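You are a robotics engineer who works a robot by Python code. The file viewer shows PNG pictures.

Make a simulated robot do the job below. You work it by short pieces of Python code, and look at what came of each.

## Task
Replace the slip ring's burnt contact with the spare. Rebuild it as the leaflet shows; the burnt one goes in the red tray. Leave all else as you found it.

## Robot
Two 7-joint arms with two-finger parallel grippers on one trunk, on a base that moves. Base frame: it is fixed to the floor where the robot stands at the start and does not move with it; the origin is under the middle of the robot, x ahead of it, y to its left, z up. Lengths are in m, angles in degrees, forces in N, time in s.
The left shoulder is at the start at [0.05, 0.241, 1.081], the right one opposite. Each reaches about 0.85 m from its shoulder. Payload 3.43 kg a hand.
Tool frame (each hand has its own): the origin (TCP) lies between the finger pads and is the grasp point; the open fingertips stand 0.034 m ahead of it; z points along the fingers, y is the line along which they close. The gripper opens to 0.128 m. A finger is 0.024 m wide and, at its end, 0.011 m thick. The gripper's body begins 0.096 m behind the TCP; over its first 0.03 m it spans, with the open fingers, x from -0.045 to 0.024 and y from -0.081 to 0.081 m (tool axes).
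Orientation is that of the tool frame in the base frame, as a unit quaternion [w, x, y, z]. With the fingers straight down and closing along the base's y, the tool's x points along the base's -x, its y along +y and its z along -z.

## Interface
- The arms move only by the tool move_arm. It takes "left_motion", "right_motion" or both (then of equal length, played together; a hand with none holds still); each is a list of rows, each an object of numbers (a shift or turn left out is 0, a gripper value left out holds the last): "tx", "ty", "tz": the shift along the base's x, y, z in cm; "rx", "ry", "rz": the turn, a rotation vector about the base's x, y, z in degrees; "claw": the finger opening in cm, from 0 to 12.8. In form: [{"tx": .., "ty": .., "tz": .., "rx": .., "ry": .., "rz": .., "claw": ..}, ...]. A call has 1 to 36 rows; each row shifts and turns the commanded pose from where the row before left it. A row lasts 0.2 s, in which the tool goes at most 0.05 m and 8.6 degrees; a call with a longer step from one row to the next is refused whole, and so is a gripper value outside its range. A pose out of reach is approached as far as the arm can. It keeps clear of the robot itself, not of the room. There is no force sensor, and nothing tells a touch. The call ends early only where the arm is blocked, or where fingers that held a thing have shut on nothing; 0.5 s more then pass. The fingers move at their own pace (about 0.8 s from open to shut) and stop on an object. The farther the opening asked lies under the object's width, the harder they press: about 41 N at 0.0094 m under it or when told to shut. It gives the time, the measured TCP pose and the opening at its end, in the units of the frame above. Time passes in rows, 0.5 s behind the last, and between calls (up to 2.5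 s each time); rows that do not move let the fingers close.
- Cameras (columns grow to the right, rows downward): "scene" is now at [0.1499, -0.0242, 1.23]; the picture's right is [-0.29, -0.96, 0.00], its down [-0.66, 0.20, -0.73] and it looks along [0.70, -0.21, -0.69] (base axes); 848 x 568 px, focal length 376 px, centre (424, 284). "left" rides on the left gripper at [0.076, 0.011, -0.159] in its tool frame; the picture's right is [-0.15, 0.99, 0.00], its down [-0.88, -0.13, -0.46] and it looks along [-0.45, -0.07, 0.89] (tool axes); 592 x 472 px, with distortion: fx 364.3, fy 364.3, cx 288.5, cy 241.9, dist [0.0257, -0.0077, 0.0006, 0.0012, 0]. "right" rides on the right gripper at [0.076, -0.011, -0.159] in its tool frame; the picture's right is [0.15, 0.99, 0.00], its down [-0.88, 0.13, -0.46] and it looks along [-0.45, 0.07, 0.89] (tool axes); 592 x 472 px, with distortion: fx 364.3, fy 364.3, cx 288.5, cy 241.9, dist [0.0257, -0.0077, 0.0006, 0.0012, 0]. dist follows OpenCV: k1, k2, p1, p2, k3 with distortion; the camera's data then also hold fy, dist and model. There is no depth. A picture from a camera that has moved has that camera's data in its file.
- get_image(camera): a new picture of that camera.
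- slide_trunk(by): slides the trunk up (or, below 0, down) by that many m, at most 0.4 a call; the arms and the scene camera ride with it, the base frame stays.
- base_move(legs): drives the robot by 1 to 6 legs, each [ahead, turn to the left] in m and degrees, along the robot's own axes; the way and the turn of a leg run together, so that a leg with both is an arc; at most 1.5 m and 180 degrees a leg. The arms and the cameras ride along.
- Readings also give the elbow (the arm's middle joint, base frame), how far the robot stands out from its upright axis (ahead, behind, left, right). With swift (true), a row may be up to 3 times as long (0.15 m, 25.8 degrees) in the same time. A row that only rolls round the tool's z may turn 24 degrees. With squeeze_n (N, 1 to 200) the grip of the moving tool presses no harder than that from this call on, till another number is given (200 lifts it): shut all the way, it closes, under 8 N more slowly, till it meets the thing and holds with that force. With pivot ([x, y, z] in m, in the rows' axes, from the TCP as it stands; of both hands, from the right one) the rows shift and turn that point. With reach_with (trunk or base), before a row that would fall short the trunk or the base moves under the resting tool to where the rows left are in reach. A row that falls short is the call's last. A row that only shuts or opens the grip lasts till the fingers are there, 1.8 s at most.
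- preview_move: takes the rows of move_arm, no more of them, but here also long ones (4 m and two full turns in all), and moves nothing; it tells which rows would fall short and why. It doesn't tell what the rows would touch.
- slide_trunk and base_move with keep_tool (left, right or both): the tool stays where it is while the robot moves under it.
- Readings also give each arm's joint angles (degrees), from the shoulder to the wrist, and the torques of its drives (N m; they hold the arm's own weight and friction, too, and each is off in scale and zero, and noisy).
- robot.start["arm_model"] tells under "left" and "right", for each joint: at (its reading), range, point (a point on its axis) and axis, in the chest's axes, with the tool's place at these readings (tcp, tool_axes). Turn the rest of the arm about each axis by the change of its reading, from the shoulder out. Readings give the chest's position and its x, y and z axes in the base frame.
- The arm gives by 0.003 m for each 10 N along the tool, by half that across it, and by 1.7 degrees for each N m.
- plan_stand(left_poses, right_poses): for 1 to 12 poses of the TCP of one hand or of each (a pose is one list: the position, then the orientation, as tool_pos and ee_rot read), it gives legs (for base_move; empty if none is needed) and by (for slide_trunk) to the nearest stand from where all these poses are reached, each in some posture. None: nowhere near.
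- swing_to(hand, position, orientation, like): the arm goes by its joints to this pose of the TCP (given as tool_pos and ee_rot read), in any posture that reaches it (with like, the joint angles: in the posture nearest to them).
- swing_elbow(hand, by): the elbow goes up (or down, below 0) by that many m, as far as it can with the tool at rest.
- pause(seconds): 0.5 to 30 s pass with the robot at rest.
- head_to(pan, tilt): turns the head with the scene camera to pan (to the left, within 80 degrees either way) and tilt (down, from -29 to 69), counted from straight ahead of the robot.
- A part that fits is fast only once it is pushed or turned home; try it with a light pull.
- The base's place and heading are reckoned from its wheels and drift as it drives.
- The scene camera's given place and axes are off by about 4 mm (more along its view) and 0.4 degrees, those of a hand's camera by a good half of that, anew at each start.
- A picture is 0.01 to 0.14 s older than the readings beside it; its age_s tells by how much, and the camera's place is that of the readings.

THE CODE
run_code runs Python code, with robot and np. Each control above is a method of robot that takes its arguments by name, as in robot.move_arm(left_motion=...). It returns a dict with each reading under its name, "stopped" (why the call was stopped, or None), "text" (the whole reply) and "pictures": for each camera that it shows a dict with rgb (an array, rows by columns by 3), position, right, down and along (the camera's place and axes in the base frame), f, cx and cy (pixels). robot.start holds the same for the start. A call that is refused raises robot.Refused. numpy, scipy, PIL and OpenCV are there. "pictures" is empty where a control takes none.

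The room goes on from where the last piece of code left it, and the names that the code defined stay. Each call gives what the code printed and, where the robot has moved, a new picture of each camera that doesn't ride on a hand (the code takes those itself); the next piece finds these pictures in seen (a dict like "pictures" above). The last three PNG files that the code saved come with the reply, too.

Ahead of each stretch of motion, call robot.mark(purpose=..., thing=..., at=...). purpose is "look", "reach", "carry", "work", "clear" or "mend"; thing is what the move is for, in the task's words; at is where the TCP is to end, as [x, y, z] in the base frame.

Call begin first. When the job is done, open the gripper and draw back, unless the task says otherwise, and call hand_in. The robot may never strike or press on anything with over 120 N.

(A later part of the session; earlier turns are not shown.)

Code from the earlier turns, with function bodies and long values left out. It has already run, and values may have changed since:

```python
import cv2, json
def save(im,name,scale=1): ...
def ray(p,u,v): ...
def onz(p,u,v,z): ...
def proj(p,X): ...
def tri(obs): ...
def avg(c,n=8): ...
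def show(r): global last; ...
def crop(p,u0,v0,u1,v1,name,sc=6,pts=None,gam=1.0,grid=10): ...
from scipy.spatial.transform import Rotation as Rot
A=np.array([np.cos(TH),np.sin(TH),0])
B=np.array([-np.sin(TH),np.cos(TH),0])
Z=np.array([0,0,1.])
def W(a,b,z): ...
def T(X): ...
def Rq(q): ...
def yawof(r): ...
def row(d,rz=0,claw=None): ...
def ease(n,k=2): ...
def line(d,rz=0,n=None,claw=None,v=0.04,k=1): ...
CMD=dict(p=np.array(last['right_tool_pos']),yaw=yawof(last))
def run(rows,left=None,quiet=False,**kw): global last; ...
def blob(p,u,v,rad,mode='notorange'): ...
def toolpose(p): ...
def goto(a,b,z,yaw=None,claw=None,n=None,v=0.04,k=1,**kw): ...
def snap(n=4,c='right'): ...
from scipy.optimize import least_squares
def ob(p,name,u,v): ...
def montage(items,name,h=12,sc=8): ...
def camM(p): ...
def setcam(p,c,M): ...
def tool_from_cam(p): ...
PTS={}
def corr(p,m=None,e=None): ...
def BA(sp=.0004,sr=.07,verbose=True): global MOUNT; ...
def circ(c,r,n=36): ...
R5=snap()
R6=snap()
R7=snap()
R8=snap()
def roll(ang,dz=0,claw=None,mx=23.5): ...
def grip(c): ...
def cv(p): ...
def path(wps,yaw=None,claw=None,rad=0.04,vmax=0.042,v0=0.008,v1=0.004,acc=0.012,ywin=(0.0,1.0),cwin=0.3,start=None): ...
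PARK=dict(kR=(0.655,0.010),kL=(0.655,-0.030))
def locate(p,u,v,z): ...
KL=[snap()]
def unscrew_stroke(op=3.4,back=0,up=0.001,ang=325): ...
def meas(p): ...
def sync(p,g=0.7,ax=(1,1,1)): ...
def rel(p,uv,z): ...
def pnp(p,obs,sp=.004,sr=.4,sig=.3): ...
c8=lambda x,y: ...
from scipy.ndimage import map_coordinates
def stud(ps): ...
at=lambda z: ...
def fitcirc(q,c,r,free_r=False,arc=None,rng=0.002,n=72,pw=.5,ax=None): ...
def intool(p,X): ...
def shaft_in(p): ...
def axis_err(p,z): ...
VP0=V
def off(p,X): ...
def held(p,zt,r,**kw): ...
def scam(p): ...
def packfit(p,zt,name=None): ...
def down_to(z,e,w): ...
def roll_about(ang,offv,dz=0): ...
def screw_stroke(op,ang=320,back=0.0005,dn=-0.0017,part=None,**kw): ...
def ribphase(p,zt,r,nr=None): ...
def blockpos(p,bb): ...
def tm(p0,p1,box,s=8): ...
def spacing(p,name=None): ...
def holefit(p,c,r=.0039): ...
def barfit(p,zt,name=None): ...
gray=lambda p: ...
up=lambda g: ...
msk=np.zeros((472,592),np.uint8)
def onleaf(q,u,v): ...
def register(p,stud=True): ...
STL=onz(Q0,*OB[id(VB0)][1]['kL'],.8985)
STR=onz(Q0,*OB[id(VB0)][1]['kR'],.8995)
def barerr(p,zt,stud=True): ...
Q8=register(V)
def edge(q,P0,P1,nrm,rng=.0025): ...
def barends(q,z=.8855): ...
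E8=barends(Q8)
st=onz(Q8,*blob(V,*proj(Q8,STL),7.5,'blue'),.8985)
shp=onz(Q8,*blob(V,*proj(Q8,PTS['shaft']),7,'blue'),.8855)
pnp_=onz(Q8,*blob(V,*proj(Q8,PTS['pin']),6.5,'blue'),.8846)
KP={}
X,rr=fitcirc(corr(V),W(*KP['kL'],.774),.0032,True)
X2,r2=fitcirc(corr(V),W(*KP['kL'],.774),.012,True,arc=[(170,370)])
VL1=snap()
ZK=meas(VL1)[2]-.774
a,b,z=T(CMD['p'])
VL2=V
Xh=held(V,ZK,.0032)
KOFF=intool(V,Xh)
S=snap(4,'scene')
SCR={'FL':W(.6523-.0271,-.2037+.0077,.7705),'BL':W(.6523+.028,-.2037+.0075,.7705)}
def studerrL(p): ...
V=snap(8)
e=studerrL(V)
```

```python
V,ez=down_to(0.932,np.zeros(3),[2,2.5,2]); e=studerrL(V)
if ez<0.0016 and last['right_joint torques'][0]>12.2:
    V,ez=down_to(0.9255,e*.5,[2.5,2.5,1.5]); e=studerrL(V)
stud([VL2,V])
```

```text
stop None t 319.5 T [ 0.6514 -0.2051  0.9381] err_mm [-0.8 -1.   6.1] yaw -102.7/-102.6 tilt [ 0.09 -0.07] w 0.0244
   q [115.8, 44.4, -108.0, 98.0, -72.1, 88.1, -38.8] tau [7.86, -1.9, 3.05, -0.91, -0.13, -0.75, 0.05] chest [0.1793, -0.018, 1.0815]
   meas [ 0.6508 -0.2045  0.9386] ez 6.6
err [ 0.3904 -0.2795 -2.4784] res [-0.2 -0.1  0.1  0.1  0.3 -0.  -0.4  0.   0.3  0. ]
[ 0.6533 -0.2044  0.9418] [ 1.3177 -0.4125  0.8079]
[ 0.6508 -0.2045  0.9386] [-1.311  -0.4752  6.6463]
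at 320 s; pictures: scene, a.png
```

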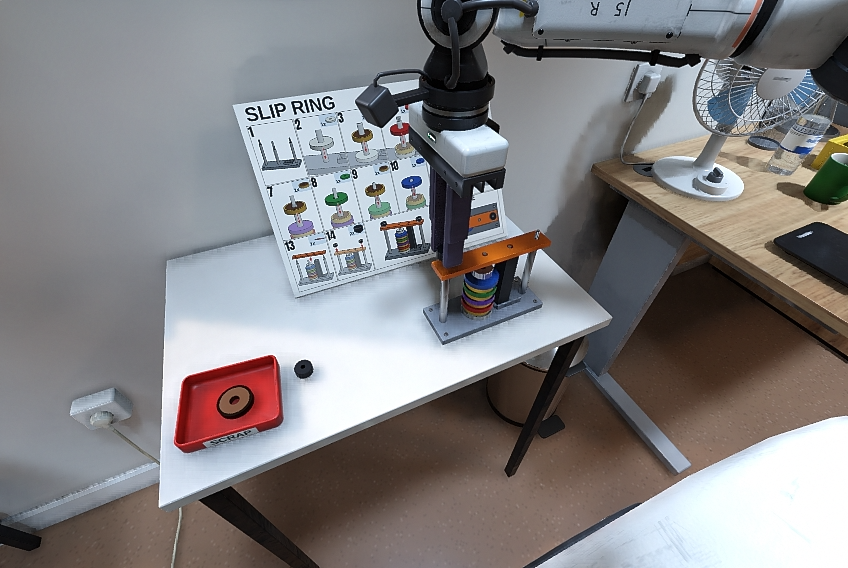

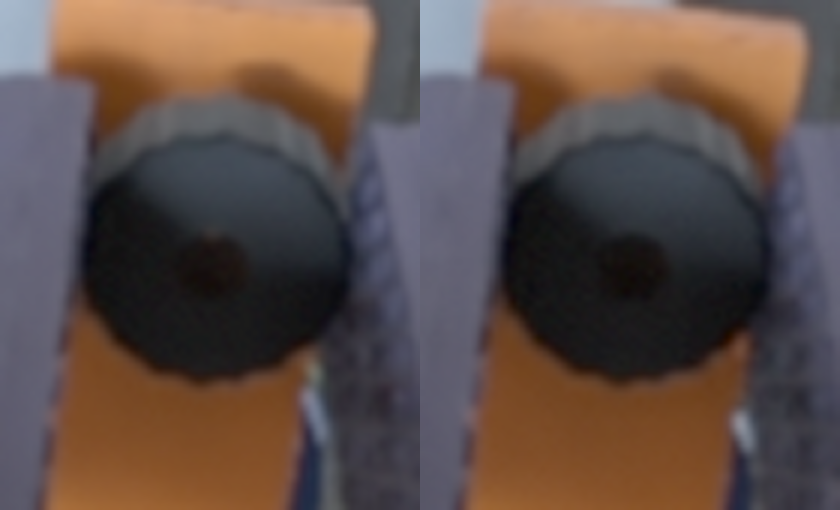

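```python
robot.mark(purpose='mend',thing='left knob',at=list(W(0.6516,-0.2038,0.927)))
run([row(Z*.004),row(Z*.0028+W(0.0002,0.0007,0)),row(Z*-.0005),row(Z*-.002),row(Z*-.0018)])
V=snap(8); ez=meas(V)[2]-CMD['p'][2]; print(ez,T(meas(V))); e=studerrL(V); stud([VL2,V])
```

```text
stop None t 320.7 T [ 0.6512 -0.2034  0.9394] err_mm [-1.1 -0.1  4.9] yaw -102.5/-102.6 tilt [0.23 0.1 ] w 0.0244
   q [115.7, 44.4, -107.8, 97.9, -72.1, 88.1, -38.8] tau [9.25, -0.91, 3.91, -1.08, -0.14, -0.16, -0.01] chest [0.1797, -0.018, 1.0814]
0.0046226985732914505 [ 0.6514 -0.2029  0.9391]
err [-0.2745 -1.227  -2.2674] res [-0.4 -0.  -0.1  0.1  0.2 -0.1  0.1  0.   0.2  0. ]
[ 0.6533 -0.2044  0.9418] [ 1.3177 -0.4125  0.8079]
[ 0.6514 -0.2029  0.9391] [-0.923   0.4287  4.6227]
at 321 s; pictures: scene, a.png
```

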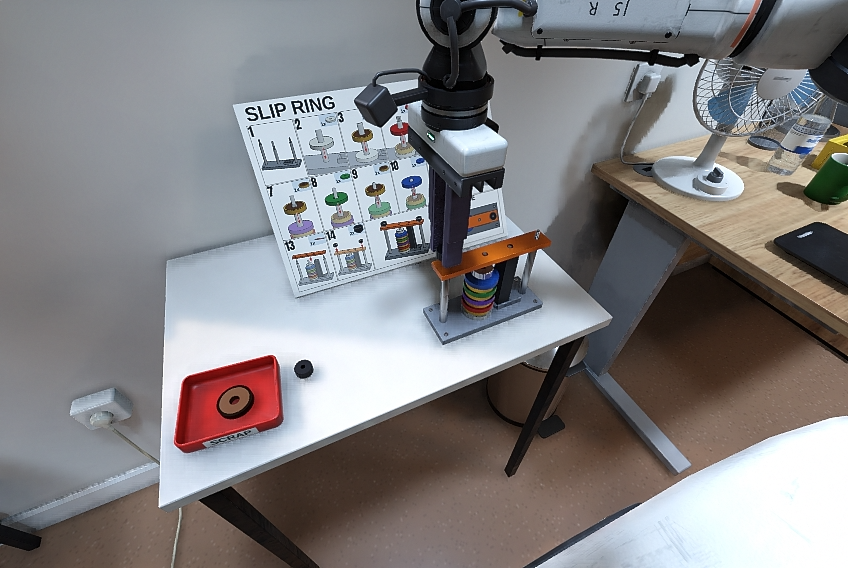

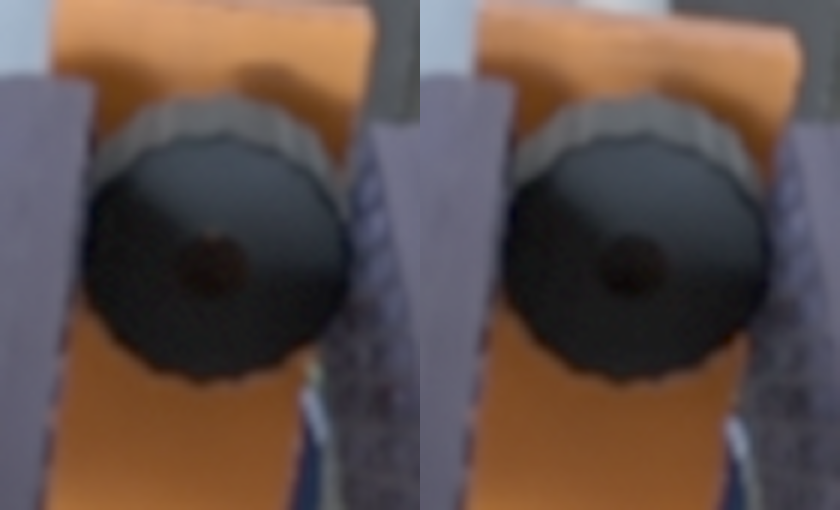

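```python
run([row(Z*.0026)]+[row(W(-0.0003,-0.0021,0)/4)]*4)
V=snap(8); ez=meas(V)[2]-CMD['p'][2]; print(ez,T(meas(V))); e=studerrL(V); stud([VL2,V])
```

```text
stop None t 322.1 T [ 0.6502 -0.2058  0.9382] err_mm [-1.8 -0.4  1.1] yaw -102.6/-102.6 tilt [0. 0.] w 0.0244
   q [115.7, 44.8, -107.9, 98.1, -72.1, 88.3, -38.9] tau [12.65, -1.13, 5.83, -1.65, -0.06, -0.04, -0.04] chest [0.1808, -0.0182, 1.0803]
0.0011921288032017419 [ 0.6506 -0.205   0.9383]
err [ 0.9044  0.4786 -2.6817] res [-0.1 -0.4 -0.3  0.5  0.1  0.1  0.2 -0.2 -0.3 -0.   0.5 -0. ]
[ 0.6533 -0.2044  0.9418] [ 1.3177 -0.4125  0.8079]
[ 0.6506 -0.205   0.9383] [-1.4221  0.4433  1.1921]
at 322 s; pictures: scene, a.png
```

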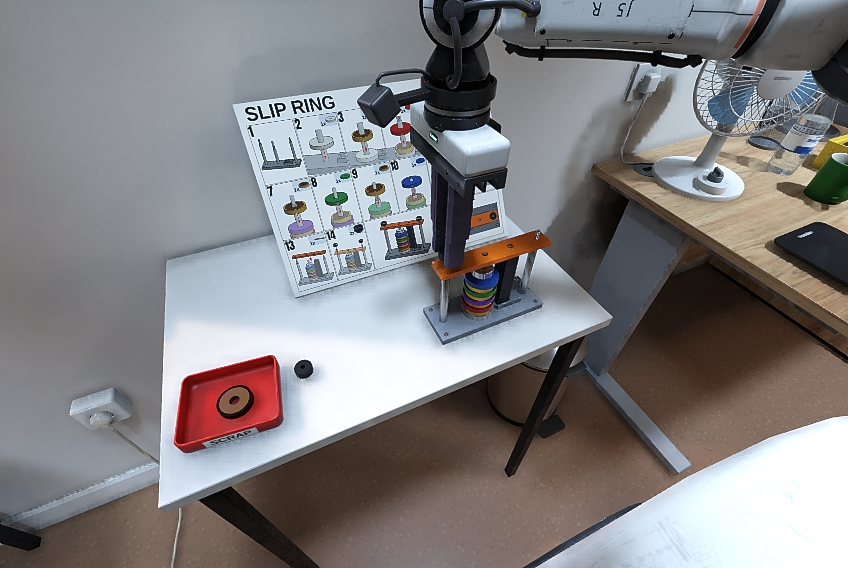

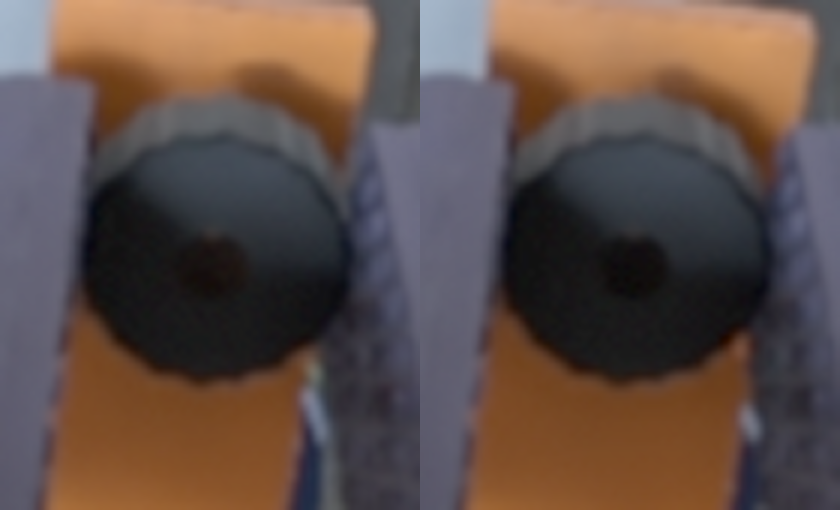

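```python
run([row(W(0.0005,-0.0002,-0.0003)),row(W(0.0003,-0.0001,-0.0007)),row(W(0,0,-0.001))])
V=snap(8); ez=meas(V)[2]-CMD['p'][2]; print(ez,T(meas(V))); e=studerrL(V); stud([VL2,V])
```

```text
stop None t 322.9 T [ 0.652  -0.206   0.9347] err_mm [-0.8 -0.3 -0.4] yaw -102.6/-102.6 tilt [-0.09  0.07] w 0.0244
   q [115.4, 44.7, -107.9, 98.0, -72.3, 88.2, -39.1] tau [13.04, -0.67, 5.77, -1.79, -0.1, -0.15, -0.03] chest [0.1808, -0.018, 1.0804]
0.0005741093395785768 [ 0.6523 -0.2055  0.9357]
err [-0.1533  1.3144 -0.0996] res [-0.2 -0.1  0.1  0.2  0.4 -0.1 -0.4  0.   0.2  0. ]
[ 0.6533 -0.2044  0.9418] [ 1.3177 -0.4125  0.8079]
[ 0.6523 -0.2055  0.9357] [-0.4812  0.2314  0.5741]
at 323 s; pictures: scene, a.png
```

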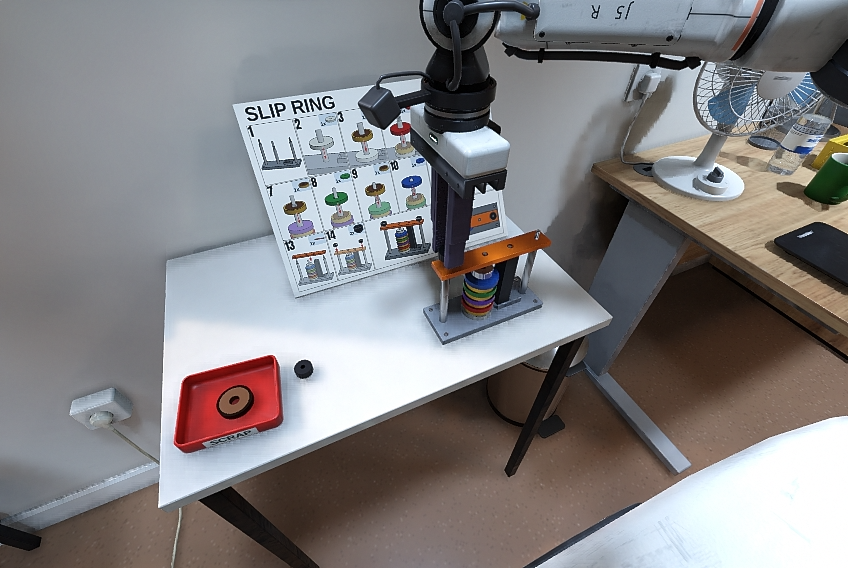

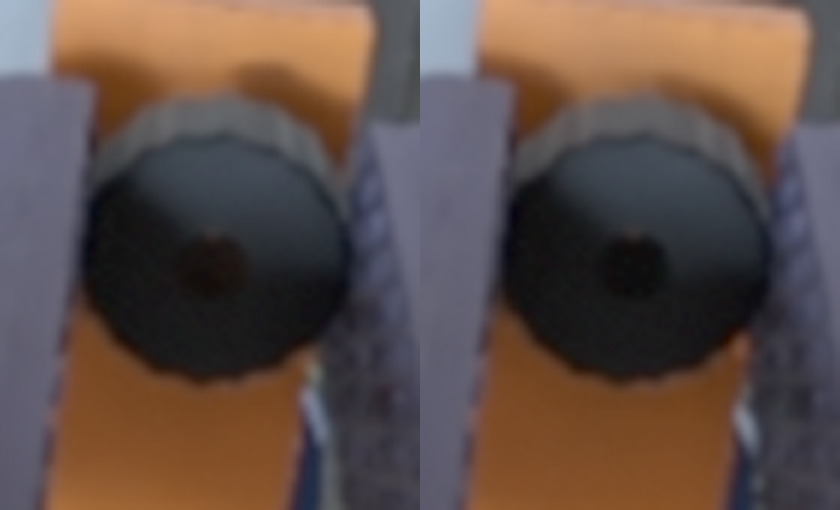

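```python
robot.mark(purpose='work',thing='left knob',at=list(W(0.6520,-0.205,0.923)))
V,ez=down_to(0.926,np.zeros(3),[2.5,3,2,1.5]); e=studerrL(V); TL=[V]
if ez<0.0035:
    rows,rem=roll_about(-195,W(0,0.0005,0),dz=-0.0008); run(rows); TL.append(snap())
stud(TL)
```

```text
stop None t 324.0 T [ 0.6524 -0.2056  0.9288] err_mm [-0.4  0.1  2.8] yaw -102.6/-102.6 tilt [0. 0.] w 0.0244
   q [114.7, 44.8, -108.1, 98.4, -73.0, 87.4, -38.8] tau [9.78, -1.39, 4.52, -1.09, -0.04, -0.35, 0.01] chest [0.1805, -0.0178, 1.0805]
   meas [ 0.6522 -0.2054  0.9287] ez 2.7
err [0.0545 1.2444 7.6714] res [-0.3  0.1  0.   0.1  0.3 -0.2 -0.3  0.   0.3  0. ]
stop None t 326.4 T [ 0.6531 -0.2057  0.9287] err_mm [ 0.2 -0.9  3.5] yaw 62.7/-297.6 tilt [ 0.16 -0.17] w 0.0244
   q [126.8, 40.2, -125.5, 98.5, -63.9, 77.5, 152.2] tau [10.61, -2.49, 3.86, -1.72, 0.05, -0.26, 0.04] chest [0.1799, -0.0183, 1.0813]
[ 0.6522 -0.2054  0.9287] [-0.6568  0.3922  2.6547]
[ 0.6518 -0.2058  0.9287] [-1.1633 -1.0161  3.5234]
at 326 s; pictures: scene, a.png
```

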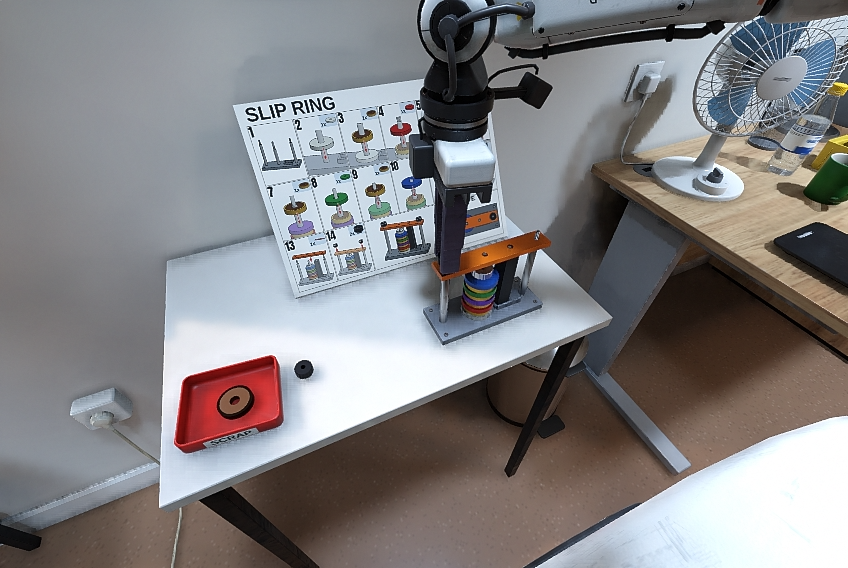

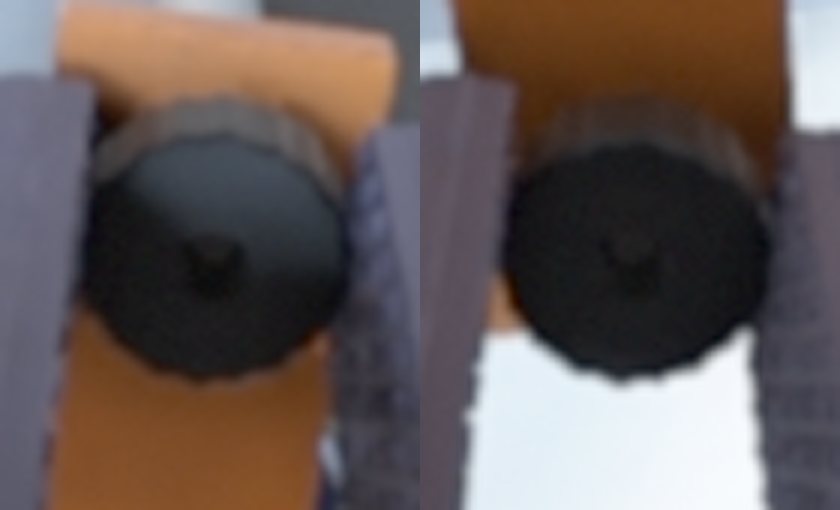

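```python
rw=roll(320,dz=0.0003); rw[0]['tx']+=rem[0]*100; rw[0]['ty']+=rem[1]*100
run([row(Z*.0024)]+grip(3.4)+rw+grip(0)+roll(-320,dz=-0.0018)); TL.append(snap()); totL=515
r=screw_stroke(3.4,back=0.0007,dn=-0.0017); TL.append(snap()); totL+=320
stud([KL[0]]+TL[1:])
```

```text
stop None t 334.9 T [ 0.6515 -0.2054  0.9287] err_mm [-1.4 -0.2  2.6] yaw 62.4/-297.6 tilt [-0.08 -0.08] w 0.0233
   q [125.5, 40.7, -123.9, 98.3, -64.8, 78.5, 153.0] tau [13.37, -1.87, 5.18, -3.71, -0.68, -0.21, 0.0] chest [0.1802, -0.0184, 1.081]
stop None t 343.1 T [ 0.6511 -0.2058  0.9267] err_mm [-1.7 -0.6  1.6] yaw 62.4/-297.6 tilt [-0.16  0.01] w 0.0236
   q [125.9, 40.6, -124.4, 98.5, -64.5, 78.1, 152.7] tau [12.3, -2.21, 4.7, -1.96, 0.1, -0.2, 0.06] chest [0.1795, -0.0177, 1.0806]
[ 0.6525 -0.2046  0.9258] [1.1695 0.1646 3.0348]
[ 0.6518 -0.2058  0.9287] [-1.1633 -1.0161  3.5234]
[ 0.6514 -0.2058  0.9281] [-1.4008 -0.5588  2.0384]
[ 0.6509 -0.2066  0.9264] [-1.8782 -1.2948  1.2669]
at 343 s; pictures: scene, a.png
```

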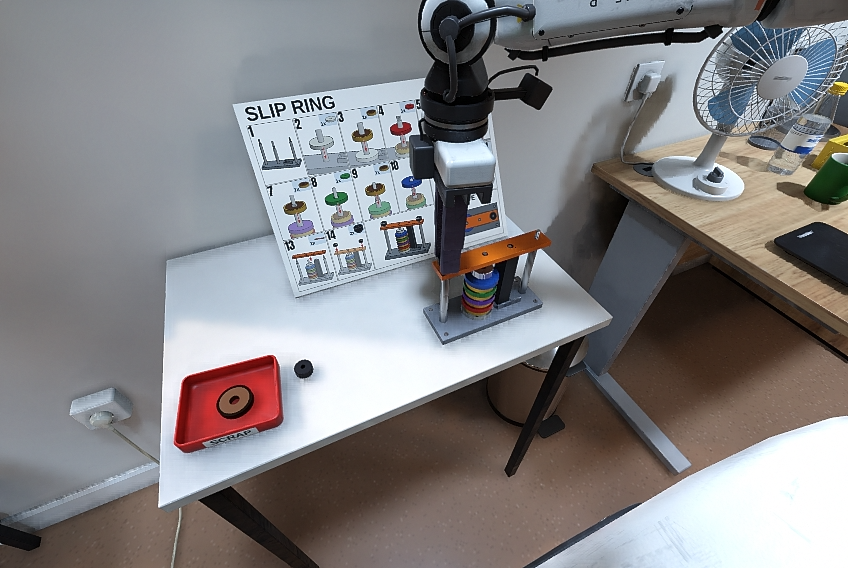

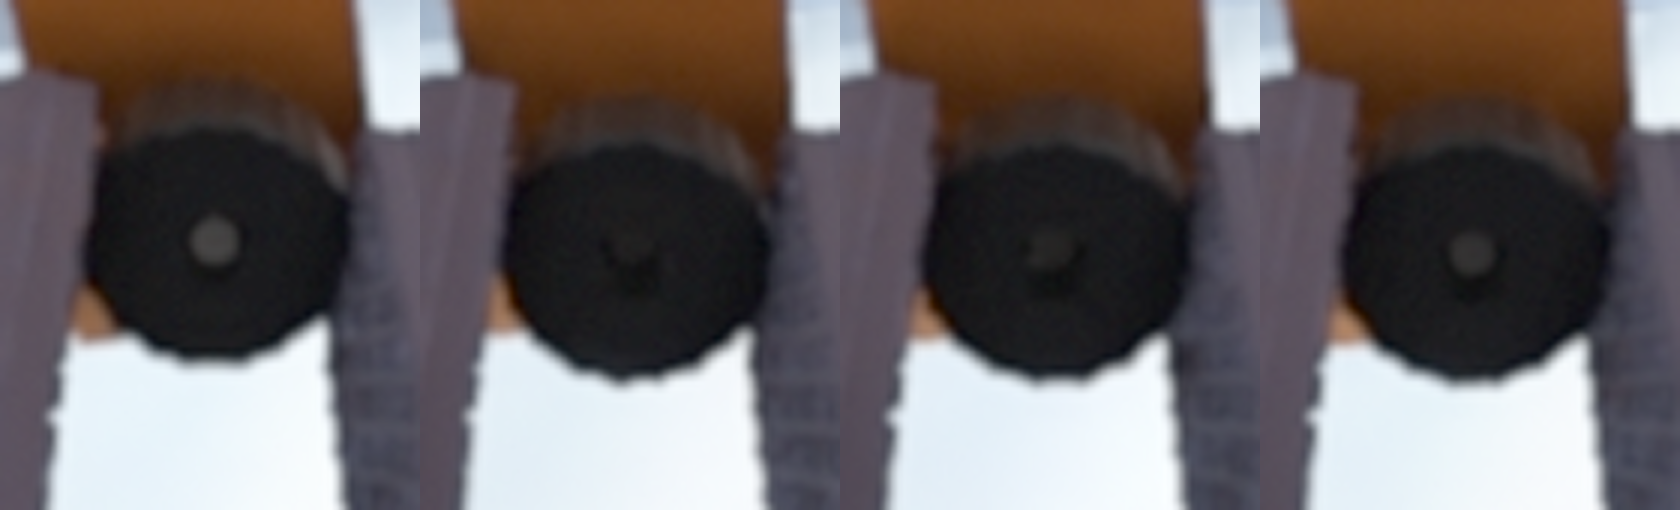

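```python
def ribs(p,zt=.024,r=.012):
    q=corr(p); t,M=tool_from_cam(p); X,_=fitcirc(q,t+M[:,2]*zt,r,False,ax=(M[:,1],M[:,0]),arc=[(215,325)])
    deg=np.arange(225,316,1.); th=np.radians(deg); rs=np.linspace(r-.002,r+.002,41)
    P=X+rs[:,None,None]*(np.cos(th)[None,:,None]*M[:,1]+np.sin(th)[None,:,None]*M[:,0]); uv=proj(q,P.reshape(-1,3))
    im=map_coordinates(p['rgb'][...,0].astype(float),[uv[:,1],uv[:,0]],order=3).reshape(41,-1)
    f=np.clip((im-im[:3].mean(0))/(im[-3:].mean(0)-im[:3].mean(0)+1e-6),0,1); pr=(1-f).sum(0)*.1; pr-=np.polyval(np.polyfit(deg,pr,2),deg)
    c=(pr*np.hanning(len(pr))*np.exp(-1j*16*(th-np.radians(270)))).sum()/len(pr)*4
    return round(-np.degrees(np.angle(c))/16,1),round(abs(c),2)
print([ribs(p) for p in [R5,R6,R7,R8]])
def tighten(op,steps,log,back=0.0007,dn=-0.0015,ang=320):
    run(grip(op)+roll(ang,dz=back)+grip(0),quiet=True); log.append(snap()); p0=ribs(log[-1])[0]; tot=0
    for s in steps:
        r=run(roll(-s,dz=dn*s/320)); tot+=s; log.append(snap()); ph=ribs(log[-1]); d=(ph[0]-p0+11.25)%22.5-11.25
        print('   turned',tot,'rib shift',round(d,1),ph)
        if r['stopped'] or r['right_joint torques'][6]>0.16 or abs(d)>2.5: return True
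    return False
done=tighten(3.4,[190,130],TL); print(done); stud([KL[0]]+TL[-3:])
```

```text
[(np.float64(1.3), np.float64(0.16)), (np.float64(1.5), np.float64(0.19)), (np.float64(0.7), np.float64(0.19)), (np.float64(2.4), np.float64(0.2))]
stop None t 347.8 T [ 0.6512 -0.2059  0.9267] err_mm [-1.6 -0.6  0.9] yaw 22.3/22.4 tilt [-0.29  0.38] w 0.0241
stop None t 350.2 T [ 0.6507 -0.206   0.9262] err_mm [-2.2 -0.8  1.3] yaw -167.7/-167.6 tilt [0.11 0.04] w 0.024
   q [115.8, 44.7, -110.0, 98.8, -72.4, 86.1, 26.1] tau [12.72, -1.74, 5.21, -1.77, -0.04, -0.26, 0.03] chest [0.1794, -0.0176, 1.0802]
   turned 190 rib shift -2.8 (np.float64(-1.2), np.float64(0.15))
True
[ 0.6525 -0.2046  0.9258] [1.1695 0.1646 3.0348]
[ 0.6509 -0.2066  0.9264] [-1.8782 -1.2948  1.2669]
[ 0.6514 -0.2061  0.9268] [-1.4597 -0.8622  0.9629]
[ 0.6512 -0.2053  0.9267] [-1.5898 -0.0203  1.8277]
at 350 s; pictures: scene, a.png
```

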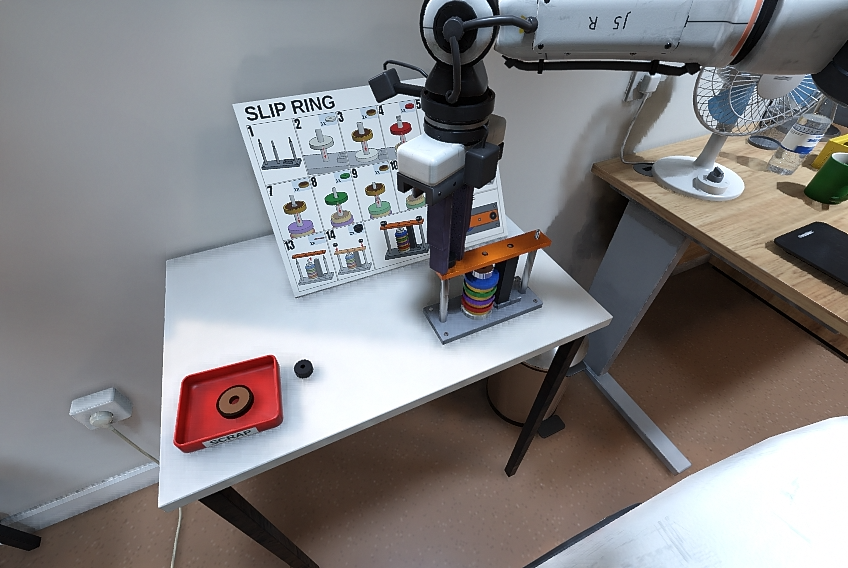

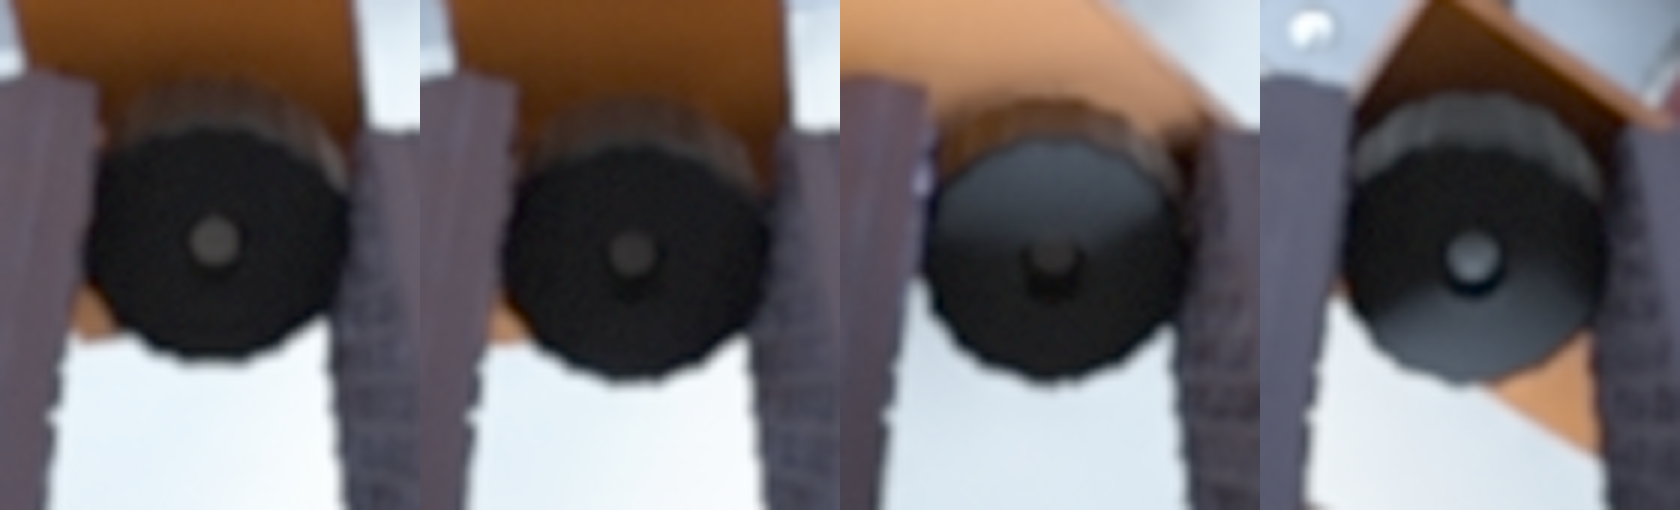

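```python
def steps_on(steps,log,dn=-0.0015):
    p0=ribs(log[-1])[0]
    for s in steps:
        r=run(roll(-s,dz=dn*s/320)); log.append(snap()); ph=ribs(log[-1]); d=(ph[0]-p0+11.25)%22.5-11.25; p0=ph[0]
        print('   rib shift',round(d,1),ph)
        if r['stopped'] or r['right_joint torques'][6]>0.16 or abs(d)>4: return True
    return False
done=steps_on([130],TL)
if not done:
    run(grip(3.4)+roll(320,dz=0.0007)+grip(0),quiet=True); TL.append(snap()); done=steps_on([79,79,79,79],TL)
print(done,CMD['yaw']); stud([KL[0]]+TL[-3:])
```

```text
stop None t 351.9 T [ 0.6514 -0.2058  0.925 ] err_mm [-1.4 -0.5  0.7] yaw 62.3/-297.6 tilt [-0.08 -0.08] w 0.024
   q [125.3, 40.8, -123.8, 98.6, -65.2, 78.4, 153.3] tau [12.17, -2.03, 4.39, -2.33, 0.0, -0.05, 0.0] chest [0.1805, -0.0174, 1.0828]
   rib shift 2.6 (np.float64(1.4), np.float64(0.16))
stop None t 356.9 T [ 0.6515 -0.206   0.9251] err_mm [-1.4 -0.7  0.1] yaw 22.5/22.4 tilt [0.21 0.09] w 0.0234
stop None t 358.3 T [ 0.6515 -0.2062  0.9249] err_mm [-1.3 -1.   0.3] yaw -56.7/-56.6 tilt [ 0.16 -0.28] w 0.0234
   q [110.1, 45.7, -102.5, 98.7, -76.2, 90.1, -83.5] tau [12.53, -1.45, 5.21, -1.43, 0.07, -0.18, 0.04] chest [0.1805, -0.0174, 1.0825]
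   rib shift -7.2 (np.float64(-2.4), np.float64(0.13))
True -56.59999999999978
[ 0.6525 -0.2046  0.9258] [1.1695 0.1646 3.0348]
[ 0.6511 -0.2063  0.9257] [-1.6907 -1.0458  1.4374]
[ 0.6501 -0.2059  0.9259] [-2.732  -0.6056  0.9198]
[ 0.651  -0.2058  0.9256] [-1.8021 -0.5713  0.9361]
at 358 s; pictures: scene, a.png
```

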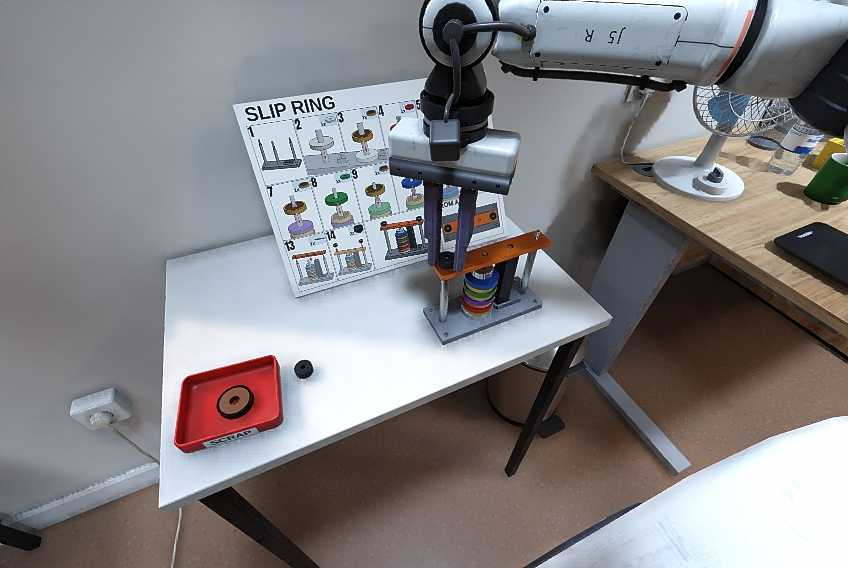

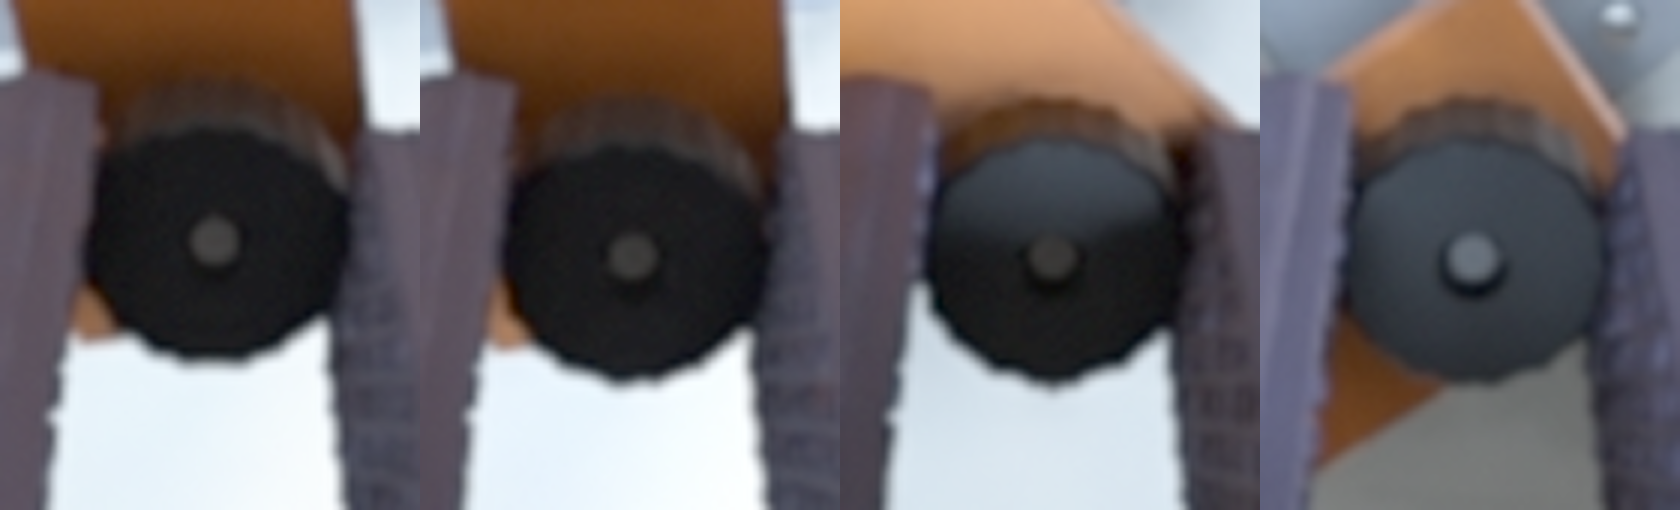

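```python
def steps_on(steps,log,dn=-0.0015):
    w0=last['right_gripper_width']
    for s in steps:
        r=run(roll(-s,dz=dn*s/320)); log.append(snap())
        if r['stopped'] or r['right_joint torques'][6]>0.13 or abs(r['right_gripper_width']-w0)>0.00025: return True
    return False
done=steps_on([56,56,56,68],TL); print(done,CMD['yaw']); stud([KL[0]]+TL[-3:])
```

```text
stop None t 359.4 T [ 0.6511 -0.207   0.9251] err_mm [-1.8 -1.7  0.7] yaw -112.6/-112.6 tilt [0.08 0.08] w 0.0234
   q [112.2, 45.5, -105.4, 98.7, -74.6, 88.5, -28.3] tau [12.92, -0.85, 6.23, -1.32, 0.03, -0.12, 0.01] chest [0.1807, -0.0174, 1.0826]
stop None t 360.5 T [ 0.6508 -0.2068  0.9249] err_mm [-2.  -1.5  0.8] yaw -168.6/-168.6 tilt [0.11 0.03] w 0.0234
   q [116.7, 44.4, -111.4, 98.8, -71.8, 85.2, 26.9] tau [13.2, -1.3, 5.63, -1.79, -0.06, -0.05, 0.02] chest [0.1796, -0.0184, 1.0816]
stop None t 361.6 T [ 0.6509 -0.2065  0.9248] err_mm [-2.  -1.2  1. ] yaw 135.3/-224.6 tilt [ 0.11 -0.02] w 0.0234
   q [120.1, 43.2, -116.1, 98.7, -69.4, 82.7, 82.0] tau [12.76, -1.41, 4.84, -2.49, -0.42, -0.33, 0.03] chest [0.1803, -0.0178, 1.0803]
stop None t 362.7 T [ 0.6516 -0.2045  0.9246] err_mm [-1.3  0.8  1.1] yaw 68.1/-292.6 tilt [0.16 0.  ] w 0.0234
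   q [124.6, 41.3, -122.8, 98.8, -65.9, 78.7, 147.8] tau [12.31, -1.86, 4.57, -2.35, 0.13, -0.03, 0.38] chest [0.1805, -0.0169, 1.0812]
True -292.5999999999998
[ 0.6525 -0.2046  0.9258] [1.1695 0.1646 3.0348]
[ 0.6512 -0.206   0.9254] [-1.6192 -0.7519  1.3095]
[ 0.6513 -0.2063  0.9252] [-1.5091 -1.0733  1.3167]
[ 0.6512 -0.2051  0.9248] [-1.6104  0.1304  1.3009]
at 363 s; pictures: scene, a.png
```

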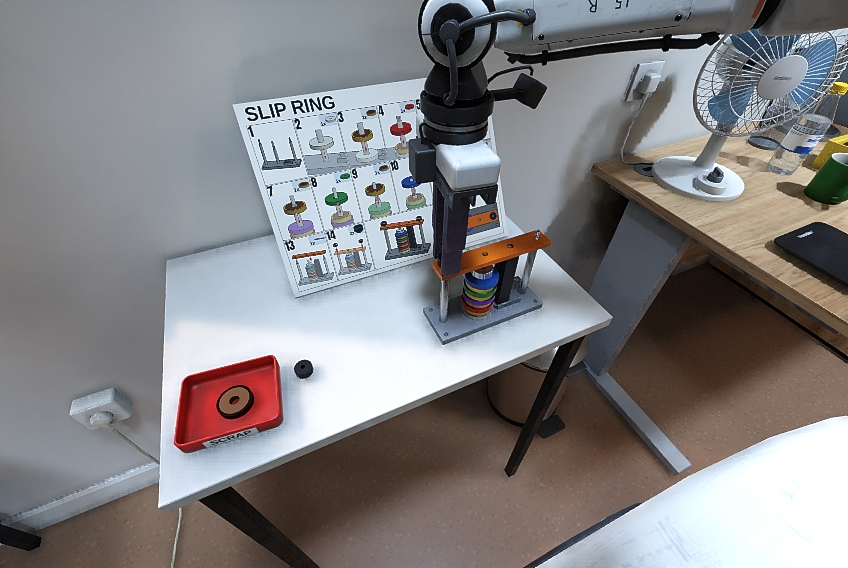

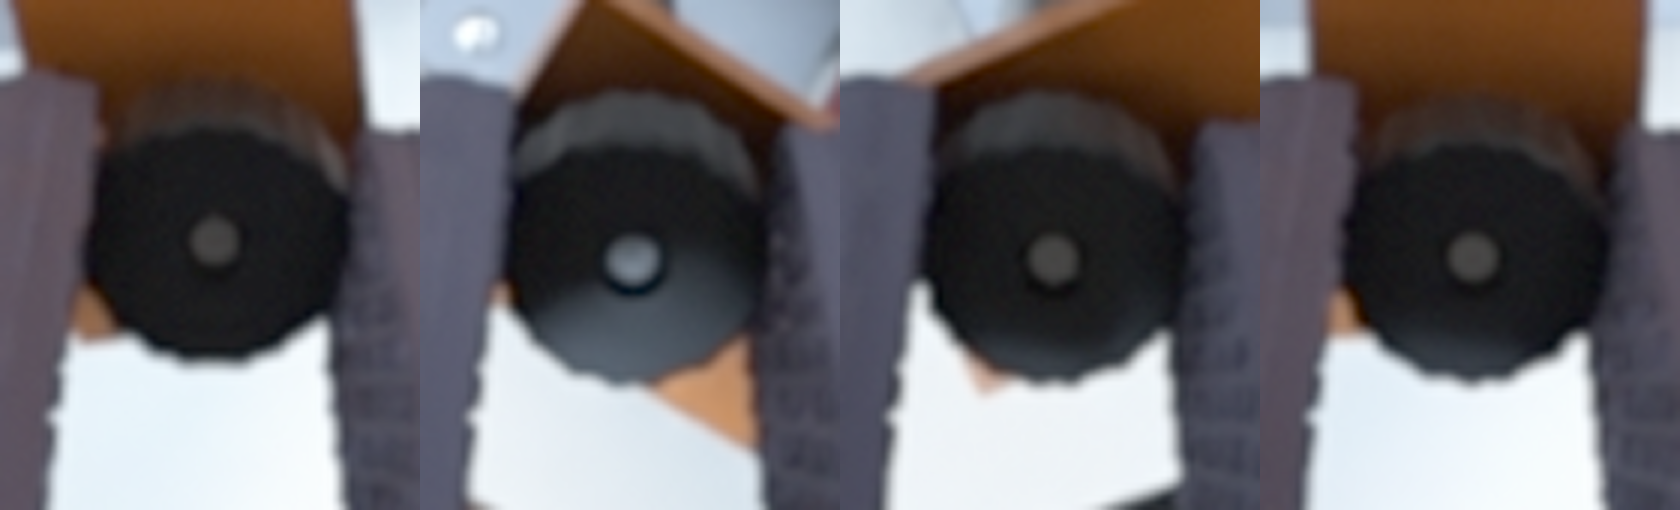

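```python
robot.mark(purpose='clear',thing='left knob',at=list(CMD['p']))
run(grip(4.0),quiet=True); V=snap(); sync(V,.8)
KP['kR']=KP['kR']+np.array([0.0012,0])
robot.mark(purpose='reach',thing='right knob',at=list(W(*KP['kR'],0.798)))
a,b,z=T(CMD['p'])
run(path([(a,b,0.962),(*KP['kR'],0.962),(*KP['kR'],0.814)],yaw=-102.6,ywin=(0,.93),rad=[(0.02,0.04),(0.10,0.11)],v0=.012,v1=0.008))
V=snap(); print(T(meas(V)))
X,rr=fitcirc(corr(V),W(*KP['kR'],.776),.0032,True); print(T(X),rr,intool(V,X))
X2,r2=fitcirc(corr(V),W(*KP['kR'],.776),.012,True,arc=[(170,370)]); print(T(X2),r2,intool(V,X2))
crop(V,240,130,350,250,'b.png',7,proj(corr(V),np.vstack([circ(X,rr,16),circ(X2,r2)])),gam=.5)
S=snap(4,'scene'); crop(S,410,215,560,350,'c.png',8,gam=.7)
```

```text
stop None t 363.4 T [ 0.6513 -0.205   0.9246] err_mm [-1.5  0.3  1.1] yaw 67.6/-292.6 tilt [0.16 0.  ] w 0.0394
sync [-2.4613 -0.1432  0.5024]
stop None t 369.0 T [0.6565 0.0118 0.8131] err_mm [ 1.3 -0.2 -0.9] yaw -102.5/-102.6 tilt [-0.31 -0.19] w 0.0394
   q [96.1, 10.4, -104.0, 81.8, -82.0, 78.4, -19.5] tau [15.44, 1.2, 5.9, -0.69, -0.12, -0.16, 0.03] chest [0.1806, -0.017, 1.0812]
[0.6566 0.0125 0.8126]
[0.6555 0.013  0.776 ] 0.0031153987931413 [-0.1776 -1.1638 36.0331]
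[0.6555 0.0134 0.776 ] 0.011766886127398995 [ 0.229  -1.1304 36.0326]
at 369 s; pictures: scene, b.png, c.png
```

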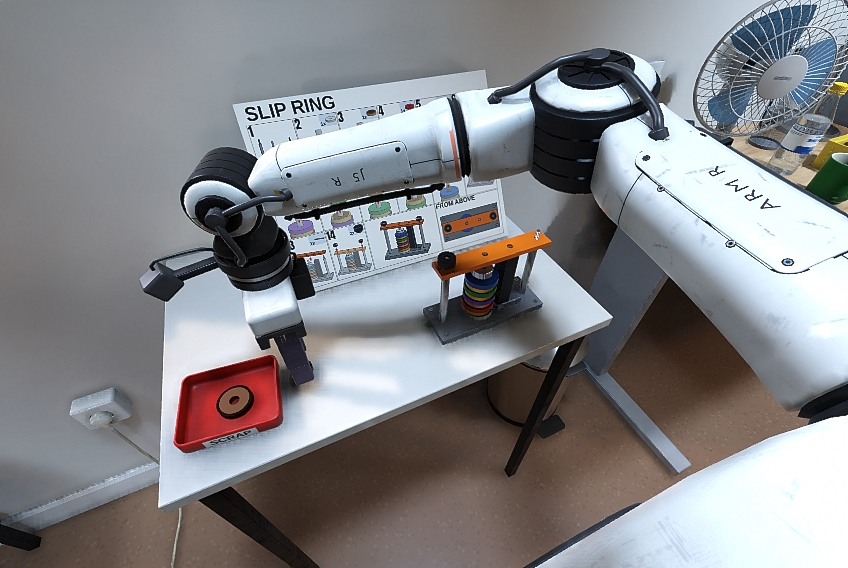

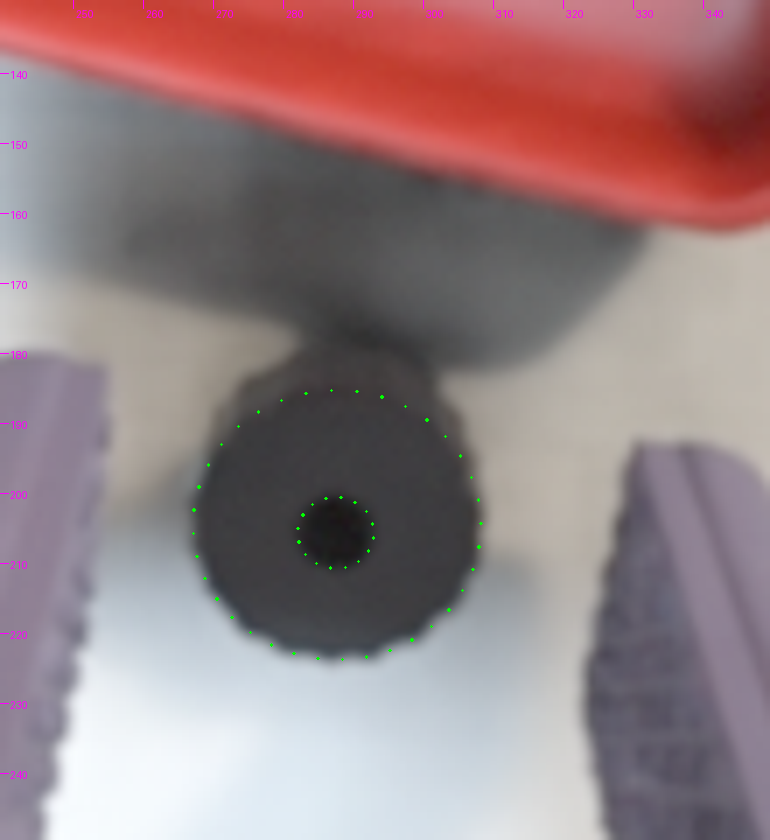

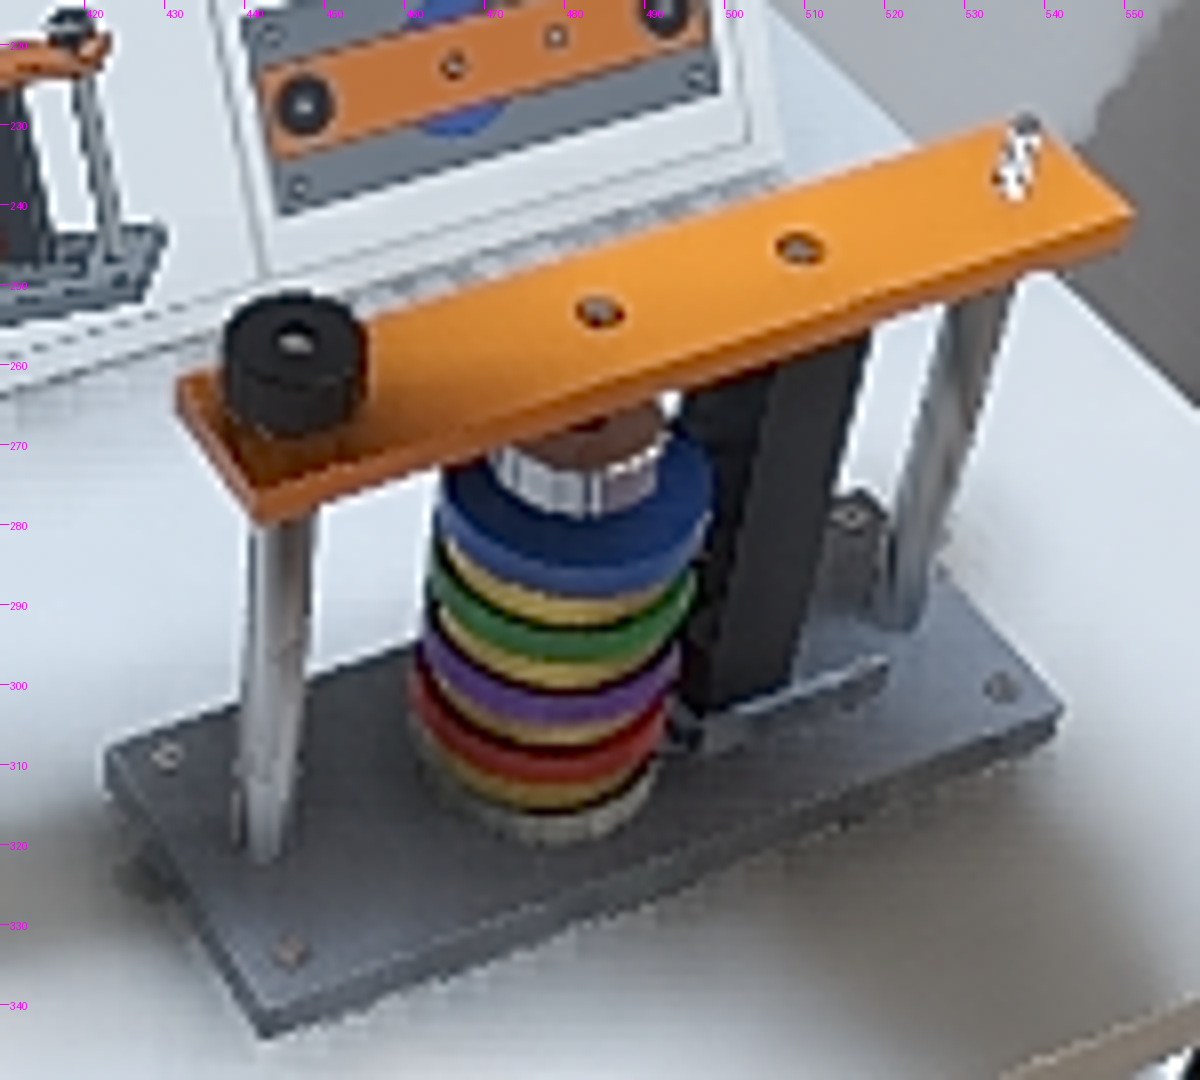

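```python
sync(V,.7)
run(line(W(-0.0009,-0.0002,0.798-CMD['p'][2]),n=3)+grip(0),squeeze_n=30); VR1=snap(); print(T(meas(VR1)))
ZK=meas(VR1)[2]-.776; held(VR1,ZK,.0032)
assert 0.022<last['right_gripper_width']<0.026
robot.mark(purpose='carry',thing='right knob',at=list(W(0.6506,-0.354,0.9285)))
a,b,z=T(CMD['p'])
run(path([(a,b,0.968),(0.6503,-0.354,0.968),(0.6503,-0.354,0.943)],rad=[(0.11,0.10),(0.04,0.022)],v0=.012,v1=0.004))
V=snap(8); VR2=V; print(T(meas(V)))
Q7=pnp(corr(R7),[(shp,blob(R7,316.4,27.9,7.5,'blue')),(W(.6512,-.3078,.8846),blob(R7,302,122.3,7,'blue')),(STR,(289.8,215.6))],sp=.001,sr=.2)
g0=cv2.goodFeaturesToTrack(gray(R7),80,.05,8,mask=msk); G3=np.array([onleaf(Q7,*x[0]) for x in g0]); keep=T(G3)[:,2]>.765; g0,G3=g0[keep],G3[keep]
g0=np.vstack([g0,np.float32([[[256.7,160.5]]])]); G3=np.vstack([G3,onz(Q7,256.7,160.5,.771)])
sh7=onz(Q7,*blob(R7,316.4,27.9,7.5,'blue'),.8855)
def knobworld(p,qr,zt):
    q=corr(p); t,M=tool_from_cam(p); ax=(M[:,1],M[:,0])
    X1,_=fitcirc(q,t+M[:,2]*zt,.01185,False,ax=ax,arc=[(215,325)]); print('  rim',intool(p,X1))
    return qr['position']+camM(qr)@camM(q).T@(X1-q['position'])
K7=knobworld(R7,Q7,.0221); print('ref',T(K7))
def studerrR(p):
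    q=corr(p); g=proj(q,G3).astype(np.float32)[:,None]
    g1,s_,er=cv2.calcOpticalFlowPyrLK(gray(R7),gray(p),g0,g.copy(),winSize=(15,15),maxLevel=1,flags=cv2.OPTFLOW_USE_INITIAL_FLOW); ok=(s_[:,0]>0)&(np.linalg.norm(g1-g,axis=-1)[:,0]<7)
    X=np.vstack([G3[ok],sh7]);uv=np.vstack([g1[ok,0],blob(p,*proj(q,sh7),7,'blue')]);w=np.r_[np.where(np.arange(len(G3))==len(G3)-1,1/.3,1/1.5)[ok],1/.12]
    mk=lambda e:setcam(q,q['position']+e[:3],Rot.from_rotvec(e[3:]).as_matrix()@camM(q))
    s=least_squares(lambda e:np.r_[e[:3]/.0008,e[3:]/np.radians(.15),((proj(mk(e),X)-uv)*w[:,None]).ravel()],np.zeros(6),x_scale=.001,loss='soft_l1'); qr=mk(s.x)
    res=proj(qr,X)-uv; print('  reg',ok.sum(),s.x[:3]*1000,np.degrees(s.x[3:]),np.median(np.abs(res)).round(2),res[-2:].ravel())
    e=K7-knobworld(p,qr,ZK); print('err',T(e)*1000); e[2]=0; return e
e=studerrR(V); stud([R7,V])
```

```text
sync [ 1.4518  0.4742 -1.4359]
stop None t 371.0 T [0.6558 0.011  0.7994] err_mm [ 0.5 -1.2  1.4] yaw -102.5/-102.6 tilt [-0.31 -0.19] w 0.0234
   q [94.7, 10.4, -104.8, 81.8, -83.1, 77.1, -19.3] tau [15.89, 1.21, 6.14, -0.81, 0.0, -0.03, -0.05] chest [0.1806, -0.017, 1.0812]
[0.6558 0.0117 0.7993]
held [-0.9239  0.2587 23.276 ] 3.19
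stop None t 374.9 T [ 0.6499 -0.3531  0.945 ] err_mm [-0.4  0.9  2. ] yaw -102.5/-102.6 tilt [-0.07 -0.09] w 0.0234
   q [110.5, 62.4, -99.8, 92.6, -80.2, 98.1, -59.2] tau [11.85, -1.94, 6.12, -0.88, -0.12, -0.15, 0.0] chest [0.1812, -0.0175, 1.0815]
[ 0.6498 -0.3529  0.945 ]
pnp [ 0.523  -1.2307 -2.4095] [-0.0904 -0.189  -0.7417] res [ 0.5  0.3  0.  -0.1 -0.6 -0.3]
  rim [-0.8493  0.1487 22.1   ]
ref [ 0.6511 -0.3547  0.8999]
  reg 43 [ 0.1504 -2.0291 -2.62  ] [-0.0789 -0.0154  0.1183] 0.13 [ 0.1677  0.1169 -0.0026  0.0066]
  rim [-0.4427  0.2706 23.276 ]
err [  0.2781   0.66   -19.286 ]
[ 0.6505 -0.3525  0.9237] [-0.1476  1.4696 -2.8106]
[ 0.6498 -0.3529  0.945 ] [-0.45    1.071   1.9754]
at 375 s; pictures: scene, a.png
```

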